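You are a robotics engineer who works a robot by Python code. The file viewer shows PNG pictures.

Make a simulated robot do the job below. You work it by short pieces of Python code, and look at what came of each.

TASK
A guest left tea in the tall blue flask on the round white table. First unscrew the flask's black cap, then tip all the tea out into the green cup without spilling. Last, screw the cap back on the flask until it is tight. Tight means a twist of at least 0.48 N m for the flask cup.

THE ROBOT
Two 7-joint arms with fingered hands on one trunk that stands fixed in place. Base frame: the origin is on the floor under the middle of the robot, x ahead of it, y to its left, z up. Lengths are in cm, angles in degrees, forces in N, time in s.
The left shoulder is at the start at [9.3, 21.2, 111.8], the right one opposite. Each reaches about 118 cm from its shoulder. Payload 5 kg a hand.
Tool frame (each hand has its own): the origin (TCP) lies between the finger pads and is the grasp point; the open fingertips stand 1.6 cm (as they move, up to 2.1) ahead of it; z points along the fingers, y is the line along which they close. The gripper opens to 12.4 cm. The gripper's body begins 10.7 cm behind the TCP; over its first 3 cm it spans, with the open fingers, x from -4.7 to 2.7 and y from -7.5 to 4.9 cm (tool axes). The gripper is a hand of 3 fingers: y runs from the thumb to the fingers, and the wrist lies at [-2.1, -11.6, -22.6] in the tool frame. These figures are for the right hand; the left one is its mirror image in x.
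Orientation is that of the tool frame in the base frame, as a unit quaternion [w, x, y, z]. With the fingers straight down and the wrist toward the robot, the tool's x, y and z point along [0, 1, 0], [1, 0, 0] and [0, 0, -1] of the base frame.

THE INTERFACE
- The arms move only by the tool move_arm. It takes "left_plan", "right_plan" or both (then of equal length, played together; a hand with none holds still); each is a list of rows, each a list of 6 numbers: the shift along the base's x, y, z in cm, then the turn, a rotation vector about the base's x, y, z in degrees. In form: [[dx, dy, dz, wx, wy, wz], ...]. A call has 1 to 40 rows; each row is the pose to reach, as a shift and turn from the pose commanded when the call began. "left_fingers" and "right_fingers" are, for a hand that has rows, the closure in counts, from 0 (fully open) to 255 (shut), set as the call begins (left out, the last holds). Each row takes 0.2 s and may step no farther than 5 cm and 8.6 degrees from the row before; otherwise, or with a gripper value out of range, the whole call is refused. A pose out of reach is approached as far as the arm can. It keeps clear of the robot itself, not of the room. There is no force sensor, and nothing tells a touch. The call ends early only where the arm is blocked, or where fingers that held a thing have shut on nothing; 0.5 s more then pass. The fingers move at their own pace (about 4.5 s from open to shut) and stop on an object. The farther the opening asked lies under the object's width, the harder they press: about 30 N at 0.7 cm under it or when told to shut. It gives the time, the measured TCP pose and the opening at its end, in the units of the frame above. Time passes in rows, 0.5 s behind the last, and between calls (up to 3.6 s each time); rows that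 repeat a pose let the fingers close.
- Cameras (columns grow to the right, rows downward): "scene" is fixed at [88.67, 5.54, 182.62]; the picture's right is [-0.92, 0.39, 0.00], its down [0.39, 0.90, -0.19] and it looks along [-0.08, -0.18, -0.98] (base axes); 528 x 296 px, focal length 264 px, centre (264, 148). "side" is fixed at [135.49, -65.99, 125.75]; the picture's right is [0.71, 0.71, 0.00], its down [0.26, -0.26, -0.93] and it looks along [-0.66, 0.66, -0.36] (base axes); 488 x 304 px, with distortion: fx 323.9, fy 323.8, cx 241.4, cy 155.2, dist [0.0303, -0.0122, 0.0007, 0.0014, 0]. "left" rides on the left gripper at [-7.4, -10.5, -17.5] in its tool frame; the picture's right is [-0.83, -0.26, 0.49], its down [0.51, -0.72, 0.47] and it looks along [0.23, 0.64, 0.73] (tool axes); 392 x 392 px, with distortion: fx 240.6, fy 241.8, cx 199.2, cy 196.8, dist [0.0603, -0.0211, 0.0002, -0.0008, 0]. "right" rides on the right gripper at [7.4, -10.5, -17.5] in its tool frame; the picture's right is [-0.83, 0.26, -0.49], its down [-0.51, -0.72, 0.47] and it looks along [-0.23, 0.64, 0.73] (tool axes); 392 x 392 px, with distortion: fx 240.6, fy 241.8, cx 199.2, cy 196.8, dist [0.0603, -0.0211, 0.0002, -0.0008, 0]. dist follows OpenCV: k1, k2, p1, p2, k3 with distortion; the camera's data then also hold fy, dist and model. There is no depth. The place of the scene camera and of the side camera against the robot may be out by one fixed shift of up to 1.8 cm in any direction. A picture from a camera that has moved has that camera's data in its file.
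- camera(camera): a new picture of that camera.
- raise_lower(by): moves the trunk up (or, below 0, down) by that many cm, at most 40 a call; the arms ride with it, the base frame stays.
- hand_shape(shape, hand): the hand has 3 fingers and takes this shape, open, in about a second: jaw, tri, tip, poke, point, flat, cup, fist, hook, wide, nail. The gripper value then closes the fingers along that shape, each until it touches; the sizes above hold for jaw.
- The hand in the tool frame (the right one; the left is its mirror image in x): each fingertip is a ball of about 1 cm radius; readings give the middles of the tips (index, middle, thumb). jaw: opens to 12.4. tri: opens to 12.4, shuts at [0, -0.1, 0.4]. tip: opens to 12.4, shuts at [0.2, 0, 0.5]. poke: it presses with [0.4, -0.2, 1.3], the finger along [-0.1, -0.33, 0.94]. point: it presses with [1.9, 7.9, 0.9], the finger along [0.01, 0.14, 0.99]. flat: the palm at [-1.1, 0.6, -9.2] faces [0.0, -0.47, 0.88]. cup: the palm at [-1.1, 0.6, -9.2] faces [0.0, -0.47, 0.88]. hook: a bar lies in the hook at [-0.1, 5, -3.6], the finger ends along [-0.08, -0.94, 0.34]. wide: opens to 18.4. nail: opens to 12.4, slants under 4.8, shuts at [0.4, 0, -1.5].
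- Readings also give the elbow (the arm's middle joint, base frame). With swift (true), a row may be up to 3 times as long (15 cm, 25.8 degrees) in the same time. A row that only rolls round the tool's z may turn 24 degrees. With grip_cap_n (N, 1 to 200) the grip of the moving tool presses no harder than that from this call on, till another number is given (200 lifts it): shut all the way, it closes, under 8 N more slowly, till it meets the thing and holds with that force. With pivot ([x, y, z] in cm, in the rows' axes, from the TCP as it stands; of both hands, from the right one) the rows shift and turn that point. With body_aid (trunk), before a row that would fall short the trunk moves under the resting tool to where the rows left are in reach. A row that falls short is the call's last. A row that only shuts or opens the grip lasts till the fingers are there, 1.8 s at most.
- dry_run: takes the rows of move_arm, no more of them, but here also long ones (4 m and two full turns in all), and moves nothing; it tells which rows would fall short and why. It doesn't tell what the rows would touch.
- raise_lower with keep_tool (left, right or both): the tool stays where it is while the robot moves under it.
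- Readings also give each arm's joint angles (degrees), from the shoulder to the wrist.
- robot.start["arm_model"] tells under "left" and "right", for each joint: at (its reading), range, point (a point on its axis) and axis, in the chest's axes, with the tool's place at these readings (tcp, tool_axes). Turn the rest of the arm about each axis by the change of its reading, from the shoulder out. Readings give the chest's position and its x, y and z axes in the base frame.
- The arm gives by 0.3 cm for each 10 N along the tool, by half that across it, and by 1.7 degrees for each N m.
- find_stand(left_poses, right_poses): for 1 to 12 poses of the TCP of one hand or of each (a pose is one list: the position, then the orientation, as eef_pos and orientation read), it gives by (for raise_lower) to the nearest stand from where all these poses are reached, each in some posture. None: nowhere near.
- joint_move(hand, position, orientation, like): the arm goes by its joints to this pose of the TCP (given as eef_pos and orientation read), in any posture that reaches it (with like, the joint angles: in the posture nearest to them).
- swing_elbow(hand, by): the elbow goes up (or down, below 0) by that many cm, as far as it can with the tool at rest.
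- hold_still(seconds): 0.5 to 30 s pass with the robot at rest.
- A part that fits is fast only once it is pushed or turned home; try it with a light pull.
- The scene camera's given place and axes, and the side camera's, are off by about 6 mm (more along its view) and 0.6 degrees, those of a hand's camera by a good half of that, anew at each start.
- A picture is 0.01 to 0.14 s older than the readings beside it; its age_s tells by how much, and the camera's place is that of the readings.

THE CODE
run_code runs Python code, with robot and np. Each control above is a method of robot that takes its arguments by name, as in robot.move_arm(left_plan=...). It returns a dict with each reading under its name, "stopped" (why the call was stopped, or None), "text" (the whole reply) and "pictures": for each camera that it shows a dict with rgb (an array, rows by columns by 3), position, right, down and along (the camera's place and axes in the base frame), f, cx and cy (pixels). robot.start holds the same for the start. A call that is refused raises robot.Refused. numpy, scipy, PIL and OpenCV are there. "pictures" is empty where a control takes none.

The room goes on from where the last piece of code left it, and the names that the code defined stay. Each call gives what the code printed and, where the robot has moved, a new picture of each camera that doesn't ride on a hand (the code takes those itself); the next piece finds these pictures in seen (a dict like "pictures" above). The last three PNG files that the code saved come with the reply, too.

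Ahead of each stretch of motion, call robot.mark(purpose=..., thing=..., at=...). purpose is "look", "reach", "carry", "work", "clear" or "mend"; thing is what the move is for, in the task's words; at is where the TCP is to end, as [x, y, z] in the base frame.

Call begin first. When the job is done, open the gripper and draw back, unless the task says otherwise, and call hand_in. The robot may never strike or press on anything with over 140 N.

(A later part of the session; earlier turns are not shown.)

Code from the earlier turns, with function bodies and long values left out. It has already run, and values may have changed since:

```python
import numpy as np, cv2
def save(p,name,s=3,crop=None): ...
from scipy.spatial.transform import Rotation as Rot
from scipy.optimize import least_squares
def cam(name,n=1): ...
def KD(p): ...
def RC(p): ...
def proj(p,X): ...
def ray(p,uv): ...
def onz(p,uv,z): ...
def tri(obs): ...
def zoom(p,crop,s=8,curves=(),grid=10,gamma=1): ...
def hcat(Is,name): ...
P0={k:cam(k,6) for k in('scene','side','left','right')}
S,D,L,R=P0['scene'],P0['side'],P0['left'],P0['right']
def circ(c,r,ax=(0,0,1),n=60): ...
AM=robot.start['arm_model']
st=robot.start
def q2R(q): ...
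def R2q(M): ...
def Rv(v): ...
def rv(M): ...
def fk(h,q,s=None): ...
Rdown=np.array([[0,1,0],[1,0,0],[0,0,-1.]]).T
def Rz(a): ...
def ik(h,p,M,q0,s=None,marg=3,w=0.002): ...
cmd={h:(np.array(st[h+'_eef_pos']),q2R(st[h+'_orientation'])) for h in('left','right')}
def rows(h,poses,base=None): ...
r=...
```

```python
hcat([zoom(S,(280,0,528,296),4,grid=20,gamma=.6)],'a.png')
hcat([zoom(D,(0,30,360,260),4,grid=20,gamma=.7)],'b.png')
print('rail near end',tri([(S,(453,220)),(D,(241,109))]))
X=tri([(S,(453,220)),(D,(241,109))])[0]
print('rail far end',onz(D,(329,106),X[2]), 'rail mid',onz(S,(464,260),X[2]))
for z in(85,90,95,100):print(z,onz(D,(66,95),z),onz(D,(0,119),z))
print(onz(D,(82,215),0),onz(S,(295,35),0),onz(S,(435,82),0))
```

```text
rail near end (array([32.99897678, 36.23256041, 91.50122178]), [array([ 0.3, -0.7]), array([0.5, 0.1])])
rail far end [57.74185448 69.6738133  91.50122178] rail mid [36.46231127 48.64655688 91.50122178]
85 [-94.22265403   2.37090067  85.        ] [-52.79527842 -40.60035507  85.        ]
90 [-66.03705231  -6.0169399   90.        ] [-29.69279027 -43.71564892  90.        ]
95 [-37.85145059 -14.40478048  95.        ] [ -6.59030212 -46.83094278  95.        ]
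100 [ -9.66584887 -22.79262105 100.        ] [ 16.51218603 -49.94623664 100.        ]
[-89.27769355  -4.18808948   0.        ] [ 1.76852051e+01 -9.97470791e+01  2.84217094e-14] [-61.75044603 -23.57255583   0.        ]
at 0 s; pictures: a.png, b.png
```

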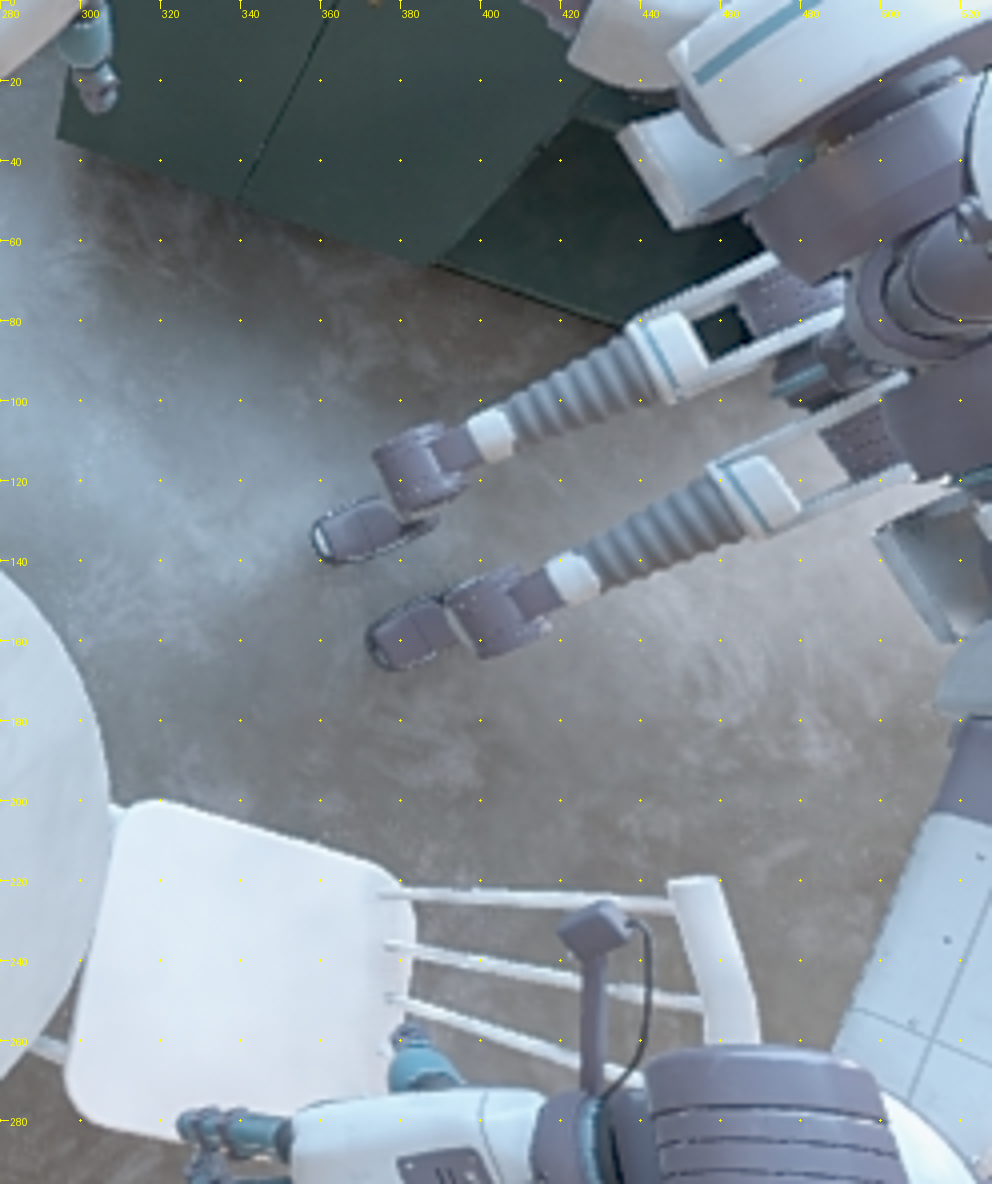

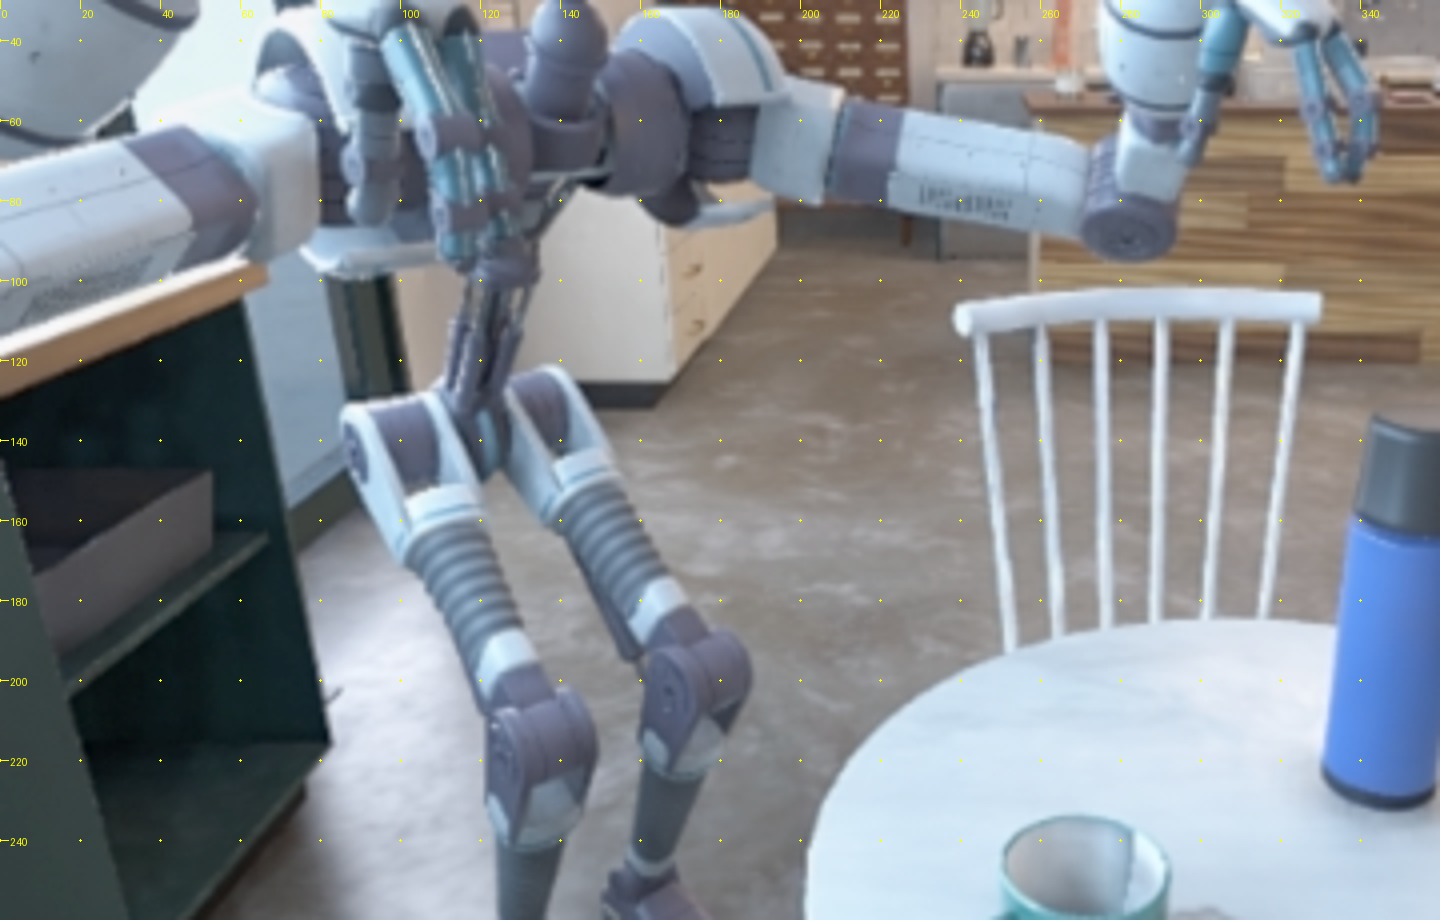

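```python
for F in [(101.5,8.5),(92,6),(86,4),(82,2),(78,0),(80,8),(76,6)]:
  for sg in(1,-1):
    poses=[(np.array([F[0],F[1],98.]),Rz(sg*a)@Rdown) for a in range(0,180,10)]
    rr=rows('left',poses)
    rr+= [rr[0][:3]+[0,0,float(sg*a)] for a in range(180,260,10)]
    r=robot.dry_run(left_plan=rr);print(F,sg,r['text'].split('\n')[0][:260]);
```

```text
(101.5, 8.5) 1 left hand would fall short: row 10, 11, 12, 13, 14, 15, 16, 17, 18, 19, 20, 21, 22, 23, 24, 25, 26 (row 10: the arm is stretched; short by 0.2 cm and 6.0 degrees; no clear posture reaches the last pose from here; with body_aid the robot looks for a place from 
(101.5, 8.5) -1 left hand would fall short: row 10, 11, 12, 13, 14, 15, 16, 17, 18, 19, 20, 21, 22, 23, 24, 25, 26 (row 10: the arm is stretched; short by 0.1 cm and 11.0 degrees; no clear posture reaches the last pose from here; it does with the tool turned by [-13.0, -27.0,
(92, 6) 1 left hand would fall short: row 14, 15, 16, 17, 18, 19, 20, 21, 22, 23, 24, 25, 26 (row 14: joint 3, 6 at its end (1 is at the shoulder); short by 0.2 cm and 5.0 degrees; another posture of the arm reaches the last pose; with body_aid the robot looks for a pla
(92, 6) -1 left hand would fall short: row 15, 16, 17, 18, 19, 20, 21, 22, 23, 24, 25, 26 (row 15: joint 6 at its end (1 is at the shoulder); short by 0.3 cm and 10.0 degrees; another posture of the arm reaches the last pose; with body_aid the robot looks for a place fro
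(86, 4) 1 left hand would fall short: row 17, 18, 19, 20, 21, 22, 23, 24, 25, 26 (row 17: joint 3, 6, 7 at its end (1 is at the shoulder); short by 0.2 cm and 12.0 degrees; another posture of the arm reaches the last pose; with body_aid the robot looks for a place from 
(86, 4) -1 left hand would fall short: row 19, 20, 21, 22, 23, 24, 25, 26 (row 19: joint 3, 5, 6 at its end (1 is at the shoulder); short by 0.1 cm and 5.0 degrees; another posture of the arm reaches the last pose; with body_aid the robot looks for a place from which the
(82, 2) 1 left hand would fall short: row 16, 17, 18, 19, 20, 21, 22, 23, 24, 25, 26 (row 16: joint 3, 7 at its end (1 is at the shoulder); short by 0.1 cm and 9.0 degrees; another posture of the arm reaches the last pose; with body_aid the robot looks for a place from 
(82, 2) -1 left hand would fall short: row 23, 24, 25, 26 (row 23: joint 6, 7 at its end (1 is at the shoulder); short by 0.2 cm and 7.0 degrees; another posture of the arm reaches the last pose; with body_aid the robot looks for a place from which the rows are in reach)
(78, 0) 1 left hand would fall short: row 15, 16, 17, 18, 19, 20, 21, 22, 23, 24, 25, 26 (row 15: joint 3, 7 at its end (1 is at the shoulder); short by 0.2 cm and 3.0 degrees; another posture of the arm reaches the last pose; with body_aid the robot looks for a place f
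(78, 0) -1 left hand would fall short: row 24, 25, 26 (row 24: joint 6, 7 at its end (1 is at the shoulder); short by 0.2 cm and 6.0 degrees; another posture of the arm reaches the last pose; with body_aid the robot looks for a place from which the rows are in reach)
(80, 8) 1 left hand would fall short: row 16, 17, 18, 19, 20, 21, 22, 23, 24, 25, 26 (row 16: joint 3, 7 at its end (1 is at the shoulder); short by 0.1 cm and 9.0 degrees; another posture of the arm reaches the last pose; with body_aid the robot looks for a place from 
(80, 8) -1 left hand would fall short: row 24, 25, 26 (row 24: joint 6, 7 at its end (1 is at the shoulder); short by 0.3 cm and 12.0 degrees; another posture of the arm reaches the last pose; with body_aid the robot looks for a place from which the rows are in reach)
(76, 6) 1 left hand would fall short: row 15, 16, 17, 18, 19, 20, 21, 22, 23, 24, 25, 26 (row 15: joint 3, 7 at its end (1 is at the shoulder); short by 0.1 cm and 4.0 degrees; another posture of the arm reaches the last pose; with body_aid the robot looks for a place f
(76, 6) -1 left hand would fall short: row 25, 26 (row 25: joint 6, 7 at its end (1 is at the shoulder); short by 0.2 cm and 12.0 degrees; another posture of the arm reaches the last pose; with body_aid the robot looks for a place from which the rows are in reach)
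at 0 s; pictures: scene, side
```

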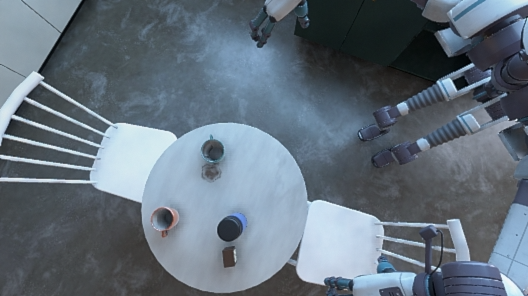

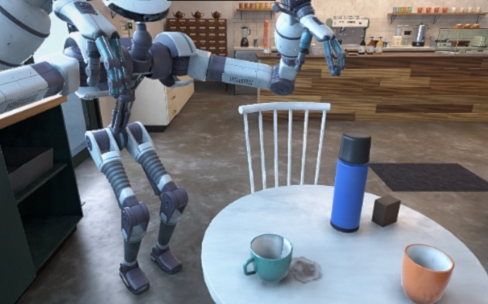

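```python
rail=np.array([[33,36.2,91.5],[34.6,42.5,91.5],[37,49,91.5],[42,56,91.5],[49,63,91.5],[57.7,69.7,91.5]])
railp=np.vstack([np.linspace(rail[i],rail[i+1],6) for i in range(5)])
def raild(pts):
    A=np.vstack([np.linspace(pts[1],pts[3],25),np.linspace(pts[3],pts[5],25)])
    return np.linalg.norm(A[:,None]-railp[None],axis=2).min()
def interp(A,B,n,ease=False):
    v=rv(B[1]@A[1].T);out=[]
    for i in range(1,n+1):
        t=i/n
        if ease:t=t*t*(3-2*t)
        out.append((A[0]+(B[0]-A[0])*t,Rv(v*t)@A[1]))
    return out
def sim(h,poses,q=None,every=1):
    q=np.array(q if q is not None else st[h+'_joint angles'],float)
    for i,(p,M) in enumerate(poses):
        q,e=ik(h,p,M,q);pts=fk(h,q)[2]
        if i%every==0 or i==len(poses)-1:print(i,p.round(0),q.round(0),'err',round(e,2),'elb',pts[3].round(0),'rail',round(raild(pts),1))
    return q
np.set_printoptions(suppress=True,linewidth=170,precision=2)
W=np.array([82,3,98.])
A=(W+[0,0,8],Rz(-150)@Rdown)
q=sim('left',interp(cmd['left'],A,20),every=3)
print()
q=sim('left',[(W,Rz(a)@Rdown) for a in range(-150,151,10)],q,every=2)
def Rside(yaw,pitch=0):  # right hand, tool x up
    M=np.array([[0,0,1],[0,-1,0],[1,0,0.]]).T
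    return Rz(yaw)@Rv([0,pitch,0])@M
for yaw in(20,45):
    print('right',yaw)
    G=(np.array([101.5,8.5,86]),Rside(yaw));Pre=(G[0]-12*G[1][:,2],G[1])
    ps=interp(cmd['right'],Pre,20)+interp(Pre,G,3)+interp(G,(np.array([82,3,86.]),G[1]),4)
    q=sim('right',ps,every=2)
    print(robot.dry_run(right_plan=rows('right',ps))['text'])
```

```text
0 [ 76.  28. 112.] [ 105.   45.  -31.  106.   60. -106.   31.] err 0.0 elb [ 44.  54. 103.] rail 11.7
3 [ 77.  24. 111.] [ 104.   42.  -30.  102.   70. -101.   12.] err 0.0 elb [ 45.  52. 102.] rail 11.4
6 [ 78.  20. 110.] [ 104.   37.  -30.   95.   79. -100.   -8.] err 0.0 elb [ 47.  48. 101.] rail 12.7
9 [ 79.  16. 109.] [ 106.   31.  -31.   87.   87. -104.  -27.] err 0.0 elb [ 50.  44. 101.] rail 13.8
12 [ 80.  12. 108.] [ 109.   24.  -33.   77.   93. -110.  -46.] err 0.0 elb [ 53.  39. 103.] rail 15.6
15 [ 81.   8. 107.] [ 117.   22.  -48.   66.  105. -112.  -67.] err 0.0 elb [ 55.  36. 108.] rail 19.5
18 [ 82.   4. 106.] [ 130.   17.  -77.   53.  124. -112.  -93.] err 0.0 elb [ 56.  32. 117.] rail 25.0
19 [ 82.   3. 106.] [ 136.   14.  -90.   49.  132. -112. -104.] err 0.0 elb [ 56.  29. 121.] rail 27.1

0 [82.  3. 98.] [ 131.   16.  -91.   53.  130. -107. -106.] err 0.0 elb [ 56.  31. 117.] rail 25.1
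2 [82.  3. 98.] [131.  22. -91.  61. 132. -94. -88.] err 0.0 elb [ 55.  36. 117.] rail 24.2
4 [82.  3. 98.] [132.  28. -92.  70. 130. -80. -70.] err 0.0 elb [ 53.  40. 118.] rail 23.9
6 [82.  3. 98.] [135.  33. -96.  79. 126. -66. -50.] err 0.0 elb [ 51.  44. 119.] rail 24.3
8 [82.  3. 98.] [ 139.   36. -102.   87.  117.  -53.  -25.] err 0.0 elb [ 49.  46. 122.] rail 25.6
10 [82.  3. 98.] [ 146.   36. -110.   94.  104.  -45.    5.] err 0.0 elb [ 48.  47. 126.] rail 27.5
12 [82.  3. 98.] [ 151.   34. -116.   99.   88.  -46.   39.] err 0.0 elb [ 47.  45. 129.] rail 29.1
14 [82.  3. 98.] [ 154.   31. -119.  101.   78.  -54.   67.] err 0.0 elb [ 47.  43. 131.] rail 30.0
16 [82.  3. 98.] [ 156.   26. -120.  101.   76.  -65.   88.] err 0.0 elb [ 48.  39. 133.] rail 30.8
18 [82.  3. 98.] [ 156.   21. -121.   98.   80.  -76.  105.] err 0.0 elb [ 49.  35. 134.] rail 31.4
20 [82.  3. 98.] [ 156.   16. -122.   92.   87.  -86.  120.] err 0.0 elb [ 50.  31. 134.] rail 31.8
22 [82.  3. 98.] [ 154.   11. -123.   84.   95.  -95.  133.] err 0.0 elb [ 52.  27. 134.] rail 31.9
24 [82.  3. 98.] [ 152.    7. -123.   76.  104. -103.  145.] err 0.0 elb [ 53.  24. 132.] rail 31.8
26 [82.  3. 98.] [ 149.    5. -123.   67.  113. -109.  159.] err 0.0 elb [ 54.  22. 130.] rail 31.5
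28 [82.  3. 98.] [ 152.   -1. -136.   58.  133. -109.  169.] err 0.0 elb [ 53.  18. 131.] rail 32.4
30 [82.  3. 98.] [ 150.   -4. -144.   48.  147. -112.  169.] err 3.31 elb [ 54.  16. 130.] rail 32.3
right 20
0 [ 68. -35. 112.] [ 101.   62.  -28.  118. -111.  101. -136.] err 0.0 elb [ 32. -63. 105.] rail 65.3
2 [ 70. -31. 110.] [  95.   61.  -28.  122. -117.   94. -125.] err 0.0 elb [ 32. -62. 102.] rail 65.3
4 [ 72. -27. 107.] [  89.   58.  -27.  125. -126.   88. -113.] err 0.0 elb [ 33. -61.  99.] rail 65.3
6 [ 75. -23. 104.] [  83.   53.  -28.  128. -138.   84. -102.] err 0.0 elb [ 34. -59.  94.] rail 65.3
8 [ 77. -18. 101.] [  78.   47.  -30.  128. -153.   81.  -91.] err 0.0 elb [ 35. -55.  89.] rail 65.3
10 [ 80. -14.  98.] [ 130.   57. -100.  127. -161.   67.  -40.] err 0.39 elb [ 38. -59. 114.] rail 63.1
12 [ 82. -10.  96.] [ 160.   29. -144.  123. -161.   69.    9.] err 1.69 elb [ 46. -43. 134.] rail 56.3
14 [84. -6. 93.] [ 154.   19. -144.  118. -161.   80.   26.] err 1.68 elb [ 51. -35. 132.] rail 50.6
16 [87. -2. 90.] [ 147.   10. -144.  109. -161.   87.   39.] err 1.05 elb [ 54. -28. 127.] rail 46.7
18 [89.  2. 87.] [ 140.    3. -144.   99. -161.   92.   49.] err 0.1 elb [ 56. -22. 121.] rail 44.5
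20 [94.  6. 86.] [ 134.   -1. -142.   86. -160.   90.   50.] err 0.0 elb [ 57. -18. 117.] rail 45.7
22 [102.   8.  86.] [ 130.   -5. -141.   69. -159.   80.   45.] err 0.0 elb [ 57. -15. 113.] rail 49.5
24 [92.  6. 86.] [ 135.   -1. -142.   89. -160.   93.   51.] err 0.0 elb [ 57. -18. 117.] rail 43.9
26 [82.  3. 86.] [ 137.    2. -142.  105. -160.  104.   55.] err 0.0 elb [ 57. -21. 119.] rail 39.1
right hand would fall short: row 12, 13, 14, 15, 16, 17, 18, 19, 20 (row 12: joint 5 at its end (1 is at the shoulder); short by 2.5 cm and 5.0 degrees; another posture of the arm reaches the last pose; with body_aid the robot looks for a place from which the rows are in reach)
right fingertips at the last pose, as now bent (base frame): [[84.8, -3.6, 86.9], [84.9, -3.6, 84.4], [79.7, 9.8, 86.0]]
right 45
0 [ 68. -35. 112.] [ 101.   62.  -28.  117. -110.  101. -138.] err 0.0 elb [ 32. -63. 105.] rail 65.3
2 [ 70. -31. 110.] [  95.   61.  -27.  119. -113.   93. -129.] err 0.0 elb [ 33. -62. 102.] rail 65.3
4 [ 73. -28. 107.] [  89.   58.  -26.  120. -118.   86. -120.] err 0.0 elb [ 33. -61.  99.] rail 65.3
6 [ 76. -24. 104.] [  83.   55.  -25.  121. -125.   79. -112.] err 0.0 elb [ 33. -59.  95.] rail 65.3
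8 [ 78. -20. 101.] [  77.   50.  -25.  121. -134.   72. -104.] err 0.0 elb [ 33. -57.  91.] rail 65.3
10 [ 81. -17.  98.] [  72.   44.  -25.  120. -145.   66.  -97.] err 0.0 elb [ 34. -53.  86.] rail 65.3
12 [ 84. -13.  96.] [  67.   36.  -24.  118. -156.   59.  -90.] err 0.0 elb [ 33. -48.  80.] rail 65.3
14 [86. -9. 93.] [  57.    5.   -4.  113. -161.   58. -116.] err 0.64 elb [ 31. -25.  69.] rail 60.7
16 [89. -6. 90.] [  55.  -20.   11.  107. -161.   49. -139.] err 0.75 elb [28. -5. 71.] rail 46.7
18 [92. -2. 87.] [  53.  -20.    7.   99. -161.   34. -131.] err 0.69 elb [27. -5. 70.] rail 46.3
20 [96.  3. 86.] [  57.  -20.    4.   89. -161.   22. -128.] err 1.05 elb [29. -5. 71.] rail 45.4
22 [102.   8.  86.] [  64.  -20.    2.   74. -161.   14. -127.] err 1.59 elb [35. -5. 75.] rail 44.3
24 [92.  6. 86.] [  52.  -20.   -0.   93. -161.   21. -127.] err 1.75 elb [26. -5. 70.] rail 44.9
26 [82.  3. 86.] [  40.  -20.   -2.  109. -161.   26. -127.] err 1.61 elb [17. -5. 67.] rail 45.4
right hand would fall short: row 15, 16, 17, 18, 19, 20, 21, 22, 23, 24, 25, 26, 27 (row 15: joint 5 at its end (1 is at the shoulder); short by 0.4 cm and 1.0 degrees; another posture of the arm reaches the last pose; with body_aid the robot looks for a place from which the rows are in reach)
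right fingertips at the last pose, as now bent (base frame): [[87.3, -1.8, 86.9], [87.4, -1.8, 84.4], [77.0, 8.2, 86.0]]
at 0 s; pictures: scene, side
```

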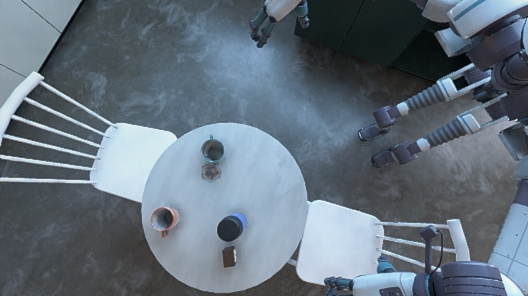

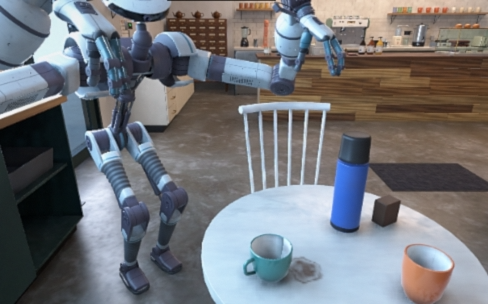

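```python
from scipy.ndimage import map_coordinates, gaussian_filter
for k in P0:P0[k]['name']=k
CAL={k:np.zeros(6) for k in P0}
def corr(p,cal=None):
    c=(cal or CAL)[p['name']];Rm=RC(p);U,_,Vt=np.linalg.svd(Rm);Rm=U@Vt
    q=dict(p);q['position']=p['position']+Rm.T@c[:3];R2=Rv(c[3:]).T@Rm
    q['right'],q['down'],q['along']=R2;return q
def proj(p,X):
    X=np.atleast_2d(np.array(X,float));c=(X-p['position'])@RC(p).T;x=c[:,0]/c[:,2];y=c[:,1]/c[:,2]
    k1,k2,p1,p2,k3=p.get('dist',np.zeros(5));r2=x*x+y*y;r2c=np.minimum(r2,2.5);f=1+k1*r2c+k2*r2c**2
    xd=x*f+2*p1*x*y+p2*(r2+2*x*x);yd=y*f+p1*(r2+2*y*y)+2*p2*x*y
    return np.c_[p['f']*xd+p['cx'],p.get('fy',p['f'])*yd+p['cy']]
def cam(name,n=4):
    ps=[robot.camera(camera=name)['pictures'][name] for _ in range(n)]
    p=dict(ps[-1]); p['rgb']=np.mean([q['rgb'].astype(float) for q in ps],0).round().astype('uint8');p['name']=name; return p
# point bundle
obs=[[(S,(228,230.3)),(D,(357,134.7)),(L,(293,79.7))],
[(S,(212.7,150.8)),(D,(271.6,246.6)),(R,(119.5,143.1))],
[(S,(222.3,251)),(D,(386,205.5)),(L,(268.7,146))],
[(S,(224,267.6)),(D,(400.7,200.5)),(L,(247.4,154.5))],
[(S,(162.6,218.7)),(D,(428.6,257.4)),(R,(109.3,55.2))],
[(S,(211,182.3)),(D,(319.5,264.5))][:0]]
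obs=[o for o in obs if o]
names=list(CAL);SIG={'scene':[.9,.9,1.1,.4,.4,.4],'side':[.9,.9,1.1,.4,.4,.4],'left':[.2,.2,.3,.22,.22,.22],'right':[.2,.2,.3,.22,.22,.22]}
def f(x):
    cal={k:x[6*i:6*i+6] for i,k in enumerate(names)};r=[cal[k]/SIG[k] for k in names]
    for j,o in enumerate(obs):
        for p,uv in o:r.append((proj(corr(p,cal),x[24+3*j:27+3*j])[0]-uv)/.5)
    return np.concatenate(r)
x=least_squares(f,np.r_[np.zeros(24),np.concatenate([tri(o)[0] for o in obs])])
print(x.x[:24].reshape(4,6),x.x[24:].reshape(-1,3),x.fun[24:])
CAL={k:x.x[6*i:6*i+6].copy() for i,k in enumerate(names)}
def fitc(P):
    r=least_squares(lambda c:np.hypot(P[:,0]-c[0],P[:,1]-c[1])-c[2],[P[:,0].mean(),P[:,1].mean(),5]);return r.x,r.fun.std()
for z in(74,75,76):
  print(z,[fitc(np.array([onz(corr(p),u,z) for u in us])) for p,us in[(S,[(228,122.6),(141.4,210),(222,293),(307.4,205),(177,138.6),(288,258)]),(D,[(310,184.6),(252,193.4),(202,250),(380,196.6),(487,273),(220,212.5)])]])
print(proj(corr(S),[[64.5,31.2,135]]))
c=x.x[24:27];cu=x.x[27:30]
cv=[circ([c[0],c[1],z],r) for z,r in[(75,3.7),(94,3.7),(c[2],3.3)]]+[circ(cu,4.4)]
hcat([zoom(corr(S),(195,125,265,275),7,cv),zoom(corr(D),(320,125,410,240),9,cv)],'a.png')
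hcat([zoom(corr(L),(240,50,345,190),7,cv),zoom(corr(R),(0,0,150,180),5,cv)],'b.png')
```

```text
[[-0.1  -0.58  0.73  0.23 -0.26 -0.04]
 [ 0.19 -0.14  0.31 -0.03  0.25 -0.27]
 [-0.1  -0.05 -0.06 -0.03 -0.03 -0.07]
 [-0.02  0.08  0.09 -0.16 -0.   -0.06]] [[101.74   8.32 101.39]
 [ 99.67 -20.45  82.47]
 [109.41  14.83  82.26]
 [110.98  20.33  82.2 ]
 [124.63  -3.84  84.85]] [ 0.56 -0.02 -0.37  0.66 -0.46 -0.5  -0.24  0.37 -0.25 -0.02 -0.02 -0.02  0.07 -0.61  0.79 -0.39  0.33  0.44 -0.29  0.03 -0.06 -0.1   0.04  0.16 -0.25  0.14  0.01 -0.16
 -0.05  0.3 ]
74 [(array([103.82,  -1.26,  33.24]), np.float64(0.19793409446264282)), (array([102.89,   0.82,  33.54]), np.float64(0.08261322025894152))]
75 [(array([103.68,  -1.21,  32.93]), np.float64(0.1961016201702393)), (array([103.52,  -0.46,  32.89]), np.float64(0.08101730985610675))]
76 [(array([103.54,  -1.15,  32.62]), np.float64(0.194269145877839)), (array([104.15,  -1.74,  32.25]), np.float64(0.07942139945327836))]
[[463.97 294.1 ]]
at 0 s; pictures: a.png, b.png
```

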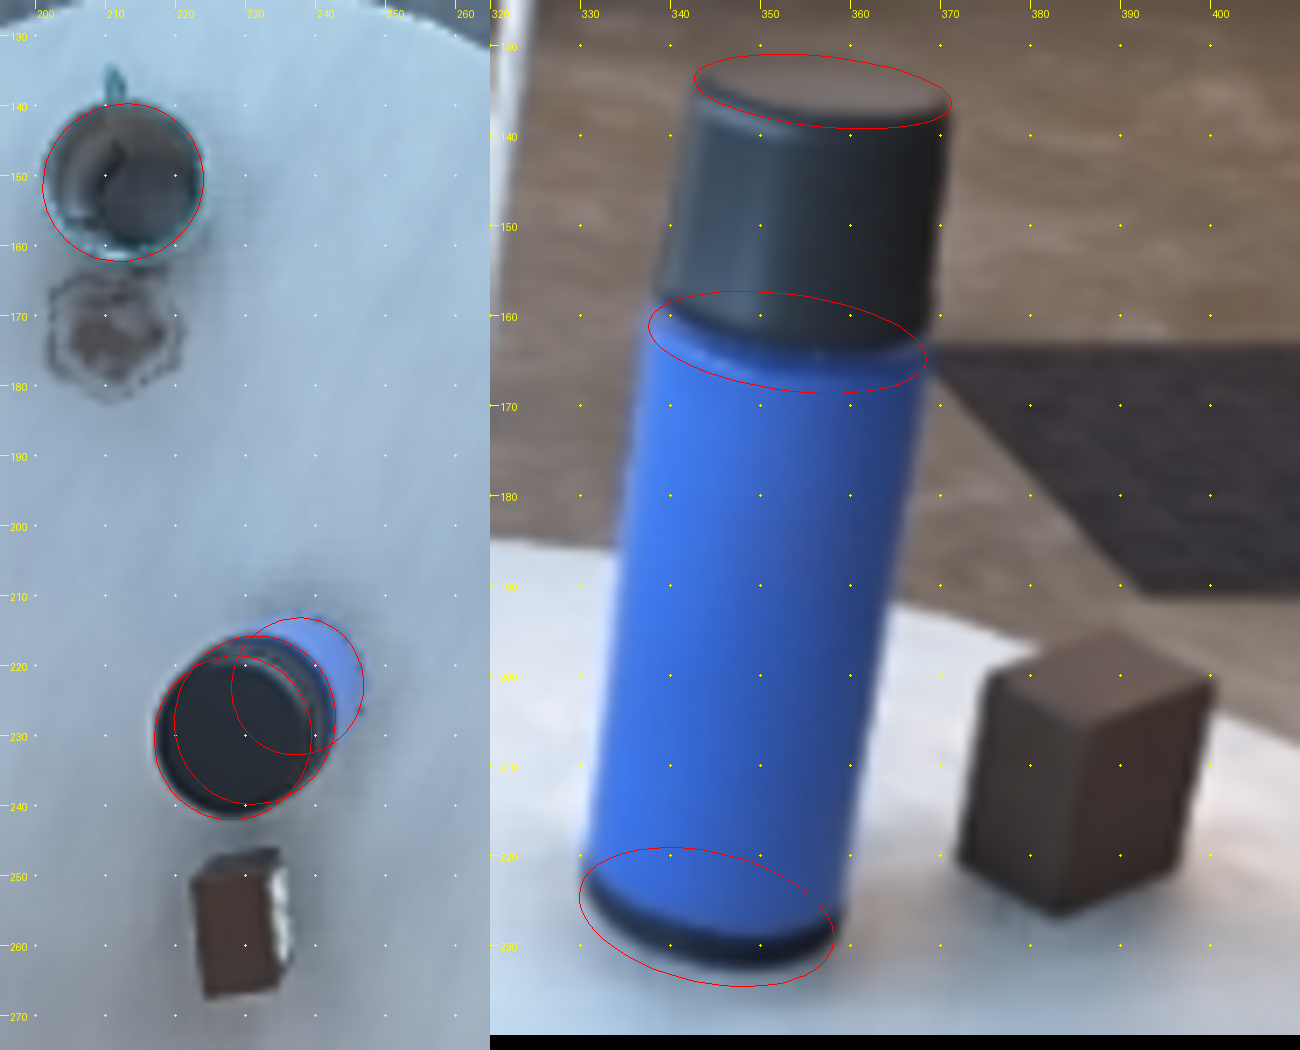

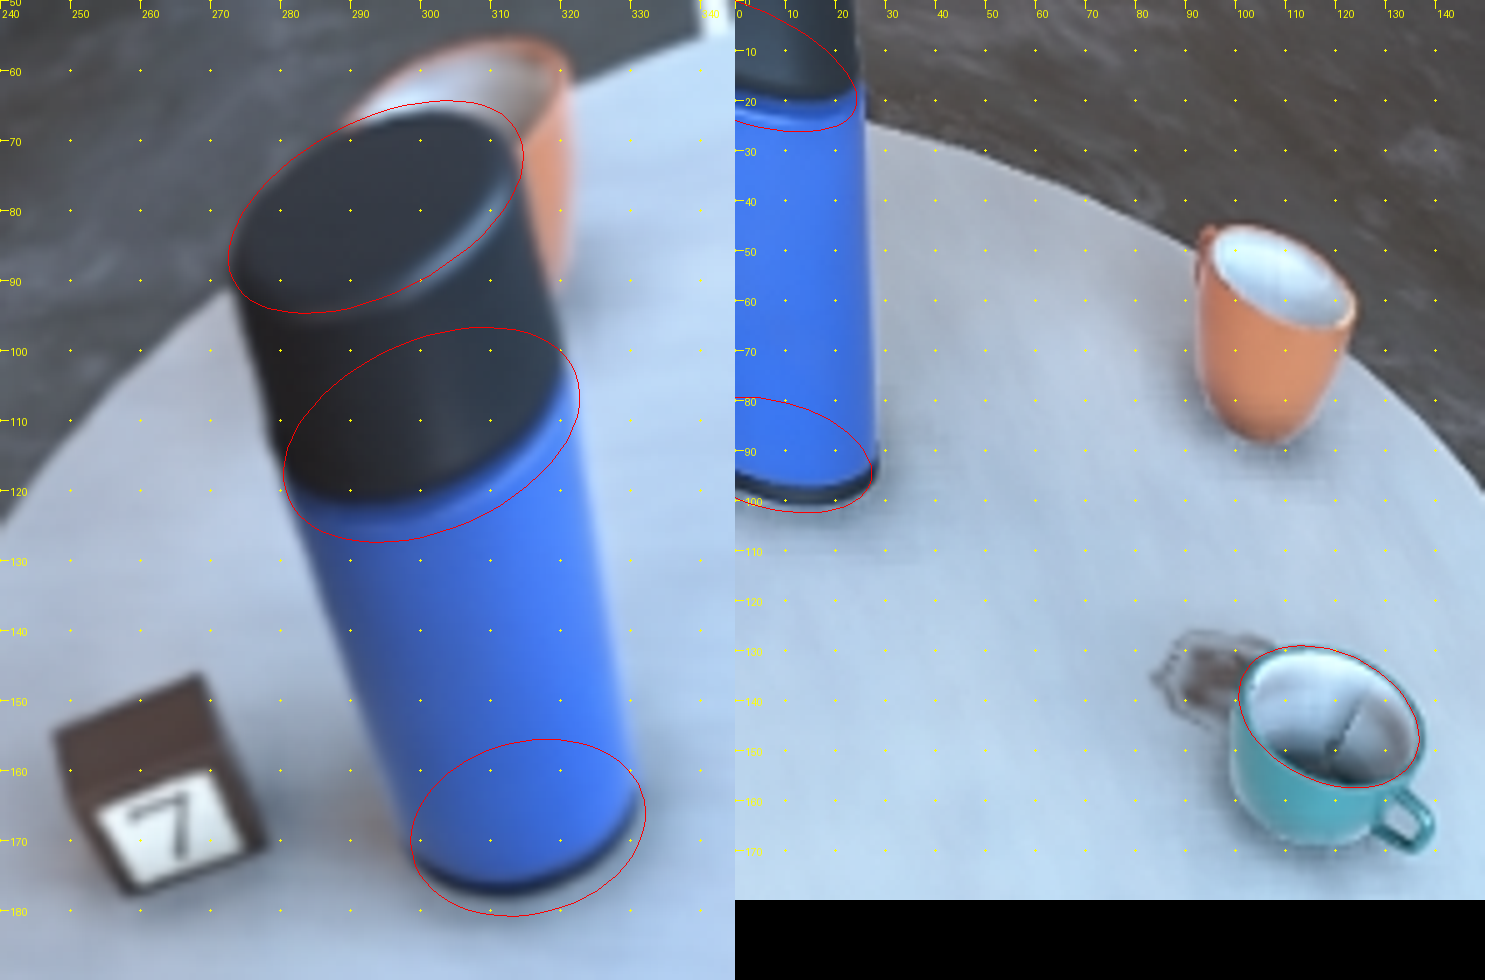

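```python
F0=np.array([101.7,8.3]);ZT=75.4;CUP=np.array([99.7,-20.45,82.5])
RG=Rside(30,12)
G=(np.array([*F0,86.]),RG);Pre=(G[0]-14*RG[:,2]+[0,0,1],RG)
hull=np.array([[x,y,z] for x in(-3.7,3.1) for y in(-8.3,9.1) for z in(-8,1.5)]+[[7.4,-10.5,-17.5]])
q0=np.array(st['right_joint angles'])
for seed in([90,30,-60,90,-20,-50,110],[80,25,-40,90,-10,-50,100]):
    qP,e=ik('right',*Pre,np.array(seed,float));print(qP,e,fk('right',qP)[2][3])
    for t in np.linspace(0,1,11):
        p,M,pts=fk('right',q0+(qP-q0)*t);H=p+hull@M.T
        print(round(t,1),p.round(0),'minz',H[:,2].min().round(1),'dflask',np.linalg.norm(H[:,:2]-F0,axis=1).min().round(1),'dleft',np.linalg.norm(H-cmd['left'][0],axis=1).min().round(0))
Wk=(np.array([82,3,86.]),RG)
ps=interp(Pre,G,3)+interp(G,Wk,3)
ax=Rz(-5)@np.array([-1,0,0.])
P1=(np.array([99,-31,86.]),Rv(ax*50)@RG);P2=(np.array([98.6,-34,88.]),Rv(ax*90)@RG);P3=(np.array([98.6,-30,96.]),Rv(ax*135)@RG)
ps+=interp(Wk,P1,6)+interp(P1,P2,3)+interp(P2,P3,3)
q=sim('right',ps,qP)
```

```text
[ 71.33  16.27 -46.22 104.04 -27.95 -70.37 141.11] 0.0006688039696546359 [ 39.2  -32.1   75.94]
0.0 [ 67. -37. 114.] minz 112.2 dflask 49.7 dleft 63.0
0.1 [ 71. -24. 114.] minz 109.7 dflask 36.9 dleft 50.0
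0.2 [ 73. -13. 117.] minz 109.4 dflask 27.9 dleft 41.0
0.3 [ 75.  -7. 121.] minz 110.3 dflask 22.3 dleft 33.0
0.4 [ 78.  -4. 124.] minz 111.4 dflask 19.2 dleft 26.0
0.5 [ 82.  -4. 124.] minz 111.2 dflask 17.5 dleft 26.0
0.6 [ 86.  -3. 120.] minz 103.1 dflask 15.9 dleft 24.0
0.7 [ 89.  -2. 114.] minz 100.0 dflask 13.0 dleft 26.0
0.8 [ 91.  -1. 107.] minz 98.2 dflask 10.4 dleft 31.0
0.9 [91.  1. 99.] minz 90.7 dflask 11.5 dleft 28.0
1.0 [90.  1. 90.] minz 86.0 dflask 14.2 dleft 29.0
[ 63.28   6.9  -34.03 104.04 -32.49 -63.71 128.75] 0.0009321434807022637 [ 34.83 -24.94  71.39]
0.0 [ 67. -37. 114.] minz 112.2 dflask 49.7 dleft 63.0
0.1 [ 71. -24. 113.] minz 109.7 dflask 36.6 dleft 50.0
0.2 [ 73. -13. 116.] minz 109.6 dflask 27.5 dleft 41.0
0.3 [ 74.  -6. 121.] minz 110.8 dflask 22.1 dleft 32.0
0.4 [ 77.  -4. 124.] minz 111.8 dflask 19.3 dleft 26.0
0.5 [ 81.  -3. 125.] minz 111.8 dflask 17.7 dleft 26.0
0.6 [ 85.  -4. 121.] minz 103.5 dflask 16.1 dleft 24.0
0.7 [ 89.  -3. 115.] minz 99.9 dflask 13.5 dleft 26.0
0.8 [ 91.  -2. 108.] minz 99.2 dflask 11.4 dleft 30.0
0.9 [91. -0. 99.] minz 91.0 dflask 12.5 dleft 28.0
1.0 [90.  1. 90.] minz 86.0 dflask 14.2 dleft 29.0
0 [94.  4. 89.] [ 66.   4. -35.  96. -34. -60. 131.] err 0.0 elb [ 37. -23.  73.] rail 48.6
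1 [98.  6. 87.] [ 70.   1. -35.  87. -36. -57. 135.] err 0.0 elb [ 39. -20.  74.] rail 49.2
2 [102.   8.  86.] [ 74.  -2. -35.  77. -39. -53. 139.] err 0.0 elb [ 42. -18.  77.] rail 49.5
3 [95.  7. 86.] [ 67.   2. -36.  90. -38. -58. 135.] err 0.0 elb [ 37. -20.  73.] rail 47.5
4 [89.  5. 86.] [ 61.   5. -37. 102. -38. -62. 133.] err 0.0 elb [ 33. -23.  70.] rail 44.6
5 [82.  3. 86.] [ 55.   8. -37. 112. -39. -66. 131.] err 0.0 elb [ 28. -25.  68.] rail 41.9
6 [85. -3. 86.] [ 58.  14. -36. 111. -34. -65. 125.] err 0.0 elb [ 30. -31.  70.] rail 47.8
7 [88. -8. 86.] [ 60.  20. -35. 110. -30. -63. 120.] err 0.0 elb [ 32. -35.  72.] rail 53.7
8 [ 90. -14.  86.] [ 63.  25. -34. 107. -26. -61. 115.] err 0.0 elb [ 33. -40.  75.] rail 59.6
9 [ 93. -20.  86.] [ 66.  31. -35. 103. -24. -57. 110.] err 0.0 elb [ 34. -44.  77.] rail 65.3
10 [ 96. -25.  86.] [ 69.  35. -36.  99. -22. -53. 106.] err 0.0 elb [ 35. -47.  80.] rail 65.3
11 [ 99. -31.  86.] [ 72.  38. -37.  93. -21. -48. 102.] err 0.0 elb [ 35. -49.  83.] rail 65.3
12 [ 99. -32.  87.] [ 75.  41. -41.  93. -23. -49.  93.] err 0.0 elb [ 36. -51.  85.] rail 65.3
13 [ 99. -33.  87.] [ 77.  43. -45.  94. -26. -50.  85.] err 0.0 elb [ 36. -52.  86.] rail 65.3
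14 [ 99. -34.  88.] [ 80.  44. -49.  94. -28. -51.  76.] err 0.0 elb [ 36. -53.  88.] rail 65.3
15 [ 99. -33.  91.] [ 84.  45. -54.  95. -29. -53.  64.] err 0.0 elb [ 38. -53.  90.] rail 65.3
16 [ 99. -31.  93.] [ 88.  45. -59.  96. -29. -55.  51.] err 0.0 elb [ 39. -53.  92.] rail 65.3
17 [ 99. -30.  96.] [ 93.  45. -64.  97. -29. -55.  38.] err 0.0 elb [ 41. -53.  94.] rail 65.3
at 0 s; pictures: none, as the robot has not moved
```

```python
def ike(h,p,M,q0,ez,s=None):
    def f(q):
        a,B,pts=fk(h,q,s);return np.r_[a-p,0.3*rv(B@M.T),0.2*(pts[3][2]-ez)]
    r=least_squares(f,q0);return r.x,np.linalg.norm(r.fun)
for yaw,pit in[(30,12),(30,20),(15,12),(45,12),(45,20)]:
  for pos in([*F0,86],[82,3,86]):
    q=np.array([74,-2,-35,77,-39,-53,139.])
    for ez in(78,86,94):
        q,e=ike('right',np.array(pos),Rside(yaw,pit),q,ez);pts=fk('right',q)[2];print(yaw,pit,pos[0],ez,q.round(0),round(e,2),pts[3].round(0),pts[5].round(0))
# forearm thickness
pts=fk('left',st['left_joint angles'])[2];a=pts[5]-pts[3]
cv=[circ(pts[3]+a*t,7,a) for t in(.3,.5,.7,1)]+[circ(pts[3],6,[1,-1,0])]
hcat([zoom(corr(D),(220,0,360,120),6,cv),zoom(corr(S),(400,200,528,296),6,cv)],'a.png')
```

```text
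30 12 101.7 78 [ 77.   2. -41.  77. -36. -56. 143.] 0.0 [ 43. -20.  78.] [76.  7. 89.]
30 12 101.7 86 [ 90.  12. -65.  77. -23. -65. 161.] 0.0 [ 49. -28.  86.] [76.  7. 89.]
30 12 101.7 94 [102.  15. -84.  77. -13. -69. 175.] 0.0 [ 53. -30.  94.] [76.  7. 89.]
30 12 82 78 [ 74.  24. -61. 112. -29. -81. 154.] 0.0 [ 39. -37.  78.] [57.  2. 89.]
30 12 82 86 [ 87.  28. -77. 112. -22. -87. 166.] 0.0 [ 45. -41.  86.] [57.  2. 89.]
30 12 82 94 [101.  29. -92. 112. -15. -91. 178.] 0.0 [ 49. -42.  94.] [57.  2. 89.]
30 20 101.7 78 [ 76.  -2. -36.  78. -31. -60. 129.] 0.0 [ 43. -18.  78.] [77.  7. 92.]
30 20 101.7 86 [ 90.  11. -61.  78. -17. -68. 149.] 0.0 [ 49. -27.  86.] [77.  7. 92.]
30 20 101.7 94 [102.  15. -80.  78.  -6. -71. 163.] 0.0 [ 53. -30.  94.] [77.  7. 92.]
30 20 82 78 [ 74.  22. -58. 113. -23. -85. 144.] 0.0 [ 40. -36.  78.] [57.  2. 92.]
30 20 82 86 [ 87.  27. -74. 113. -15. -89. 157.] 0.0 [ 45. -40.  86.] [57.  2. 92.]
30 20 82 94 [100.  29. -88. 113.  -8. -92. 169.] 0.0 [ 49. -41.  94.] [57.  2. 92.]
15 12 101.7 78 [ 75. -10. -33.  70. -55. -64. 147.] 0.0 [ 42. -11.  78.] [77. 14. 89.]
15 12 101.7 86 [ 90.   4. -64.  70. -29. -79. 164.] 0.0 [ 50. -21.  86.] [77. 14. 89.]
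15 12 101.7 94 [102.   7. -85.  70. -12. -84. 177.] 0.0 [ 54. -24.  94.] [77. 14. 89.]
15 12 82 78 [ 76.  17. -64. 106. -36. -97. 157.] 0.0 [ 42. -32.  78.] [57.  8. 89.]
15 12 82 86 [  90.   21.  -80.  106.  -24. -104.  169.] 0.0 [ 47. -35.  86.] [57.  8. 89.]
15 12 82 94 [ 102.   21.  -94.  106.  -12. -108.  181.] 0.0 [ 52. -35.  94.] [57.  8. 89.]
45 12 101.7 78 [ 76.   7. -40.  80. -20. -42. 132.] 0.0 [ 43. -25.  78.] [78.  1. 89.]
45 12 101.7 86 [ 89.  17. -63.  80. -17. -47. 155.] 0.0 [ 48. -32.  86.] [78.  1. 89.]
45 12 101.7 94 [101.  21. -83.  80. -13. -51. 172.] 0.0 [ 52. -35.  94.] [78.  1. 89.]
45 12 82 78 [ 70.  29. -55. 114. -21. -61. 147.] 0.0 [ 36. -42.  78.] [58. -5. 89.]
45 12 82 86 [ 84.  35. -72. 114. -19. -66. 162.] 0.0 [ 41. -46.  86.] [58. -5. 89.]
45 12 82 94 [ 98.  37. -89. 114. -17. -70. 175.] 0.0 [ 46. -47.  94.] [58. -5. 89.]
45 20 101.7 78 [ 76.   4. -35.  80. -13. -48. 117.] 0.0 [ 43. -23.  78.] [78.  1. 92.]
45 20 101.7 86 [ 89.  16. -59.  80.  -8. -52. 140.] 0.0 [ 48. -31.  86.] [78.  1. 92.]
45 20 101.7 94 [101.  20. -79.  80.  -3. -53. 157.] 0.0 [ 52. -35.  94.] [78.  1. 92.]
45 20 82 78 [ 71.  27. -53. 115. -13. -67. 136.] 0.0 [ 37. -41.  78.] [58. -4. 92.]
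45 20 82 86 [ 84.  34. -69. 115. -10. -70. 151.] 0.0 [ 42. -45.  86.] [58. -4. 92.]
45 20 82 94 [ 98.  36. -85. 115.  -8. -72. 164.] 0.0 [ 46. -47.  94.] [58. -4. 92.]
at 0 s; pictures: a.png
```

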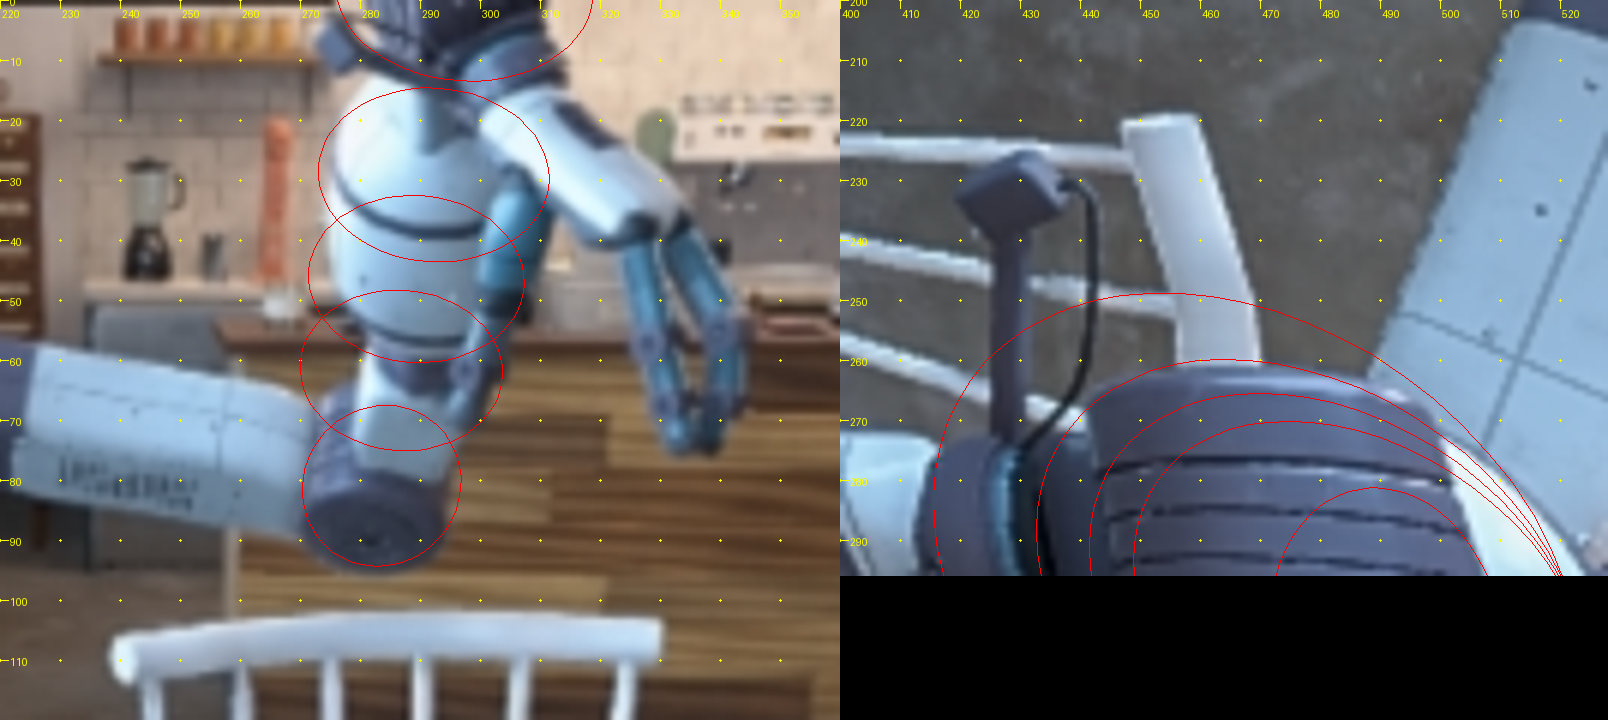

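```python
RG=Rside(40,12)
G=(np.array([*F0,86.]),RG);Pre=(G[0]-16*RG[:,2],RG)
qP,e=ike('right',*Pre,np.array([74,10,-45,100,-25,-60,139.]),81);print(qP,e)
for t in np.linspace(0,1,11):
    p,M,pts=fk('right',q0+(qP-q0)*t);H=p+hull@M.T
    d=np.linalg.norm(H[:,:2]-F0,axis=1).min();print(round(t,1),p.round(0),round(d,1),end='; ')
    assert d>9
robot.mark(purpose='reach',thing='blue flask',at=[float(v) for v in G[0]])
st=robot.joint_move(hand='right',position=[float(v) for v in Pre[0]],orientation=R2q(RG),like=[float(v) for v in qP]);print(st['text'])
cmd['right']=Pre
P1={k:cam(k) for k in CAL}
hcat([zoom(corr(P1['right']),(0,0,392,392),3,[circ([*F0,z],3.7) for z in(75.4,95)]+[circ([*F0,101.4],3.3)],grid=20)],'a.png')
hcat([zoom(corr(P1['left']),(192,0,392,392),3,grid=20),zoom(corr(P1['scene']),(200,160,350,280),7)],'b.png')
```

```text
[ 76.21  29.12 -52.71 106.65 -16.46 -60.64 146.7 ] 4.2161039385868e-14
0.0 [ 67. -37. 114.] 49.7; 0.1 [ 70. -25. 113.] 38.1; 0.2 [ 72. -15. 116.] 29.9; 0.3 [ 74.  -9. 119.] 24.8; 0.4 [ 77.  -6. 122.] 21.8; 0.5 [ 81.  -5. 121.] 20.3; 0.6 [ 84.  -4. 117.] 18.7; 0.7 [ 87.  -3. 112.] 15.7; 0.8 [ 89.  -2. 105.] 12.2; 0.9 [90. -2. 98.] 12.5; 1.0 [90. -2. 89.] 15.9; time_s: 7.9
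left_eef_pos: [76.03, 29.08, 112.47]
left_orientation: [0.002, 0.707, 0.707, 0.0]
left_width: 12.33
left_shape: jaw
left_fingertips: [[-0.83, 7.13, 0.42], [1.64, 7.11, 0.52], [0.03, -7.21, 0.16]]
left_joint angles: [105.4, 45.4, -31.8, 106.8, 57.4, -108.8, 36.4]
left_elbow: [43.37, 53.9, 103.42]
right_eef_pos: [89.63, -1.78, 89.27]
right_orientation: [-0.215, 0.731, 0.264, 0.591]
right_width: 12.41
right_shape: jaw
right_fingertips: [[0.91, 7.13, 0.44], [-1.62, 7.1, 0.49], [0.02, -7.17, 0.22]]
right_joint angles: [96.8, 36.8, -79.8, 106.6, -12.6, -65.9, 168.8]
right_elbow: [45.56, -46.95, 93.8]
trunk travel left (down, up): [-30.8, 25.5]
chest position: [7.66, -0.01, 113.03]
chest axes: [[0.8238, 0.0, -0.5669], [0.0, 1.0, 0.0], [0.5669, 0.0, 0.8238]]
at 8 s; pictures: scene, side, a.png, b.png
```

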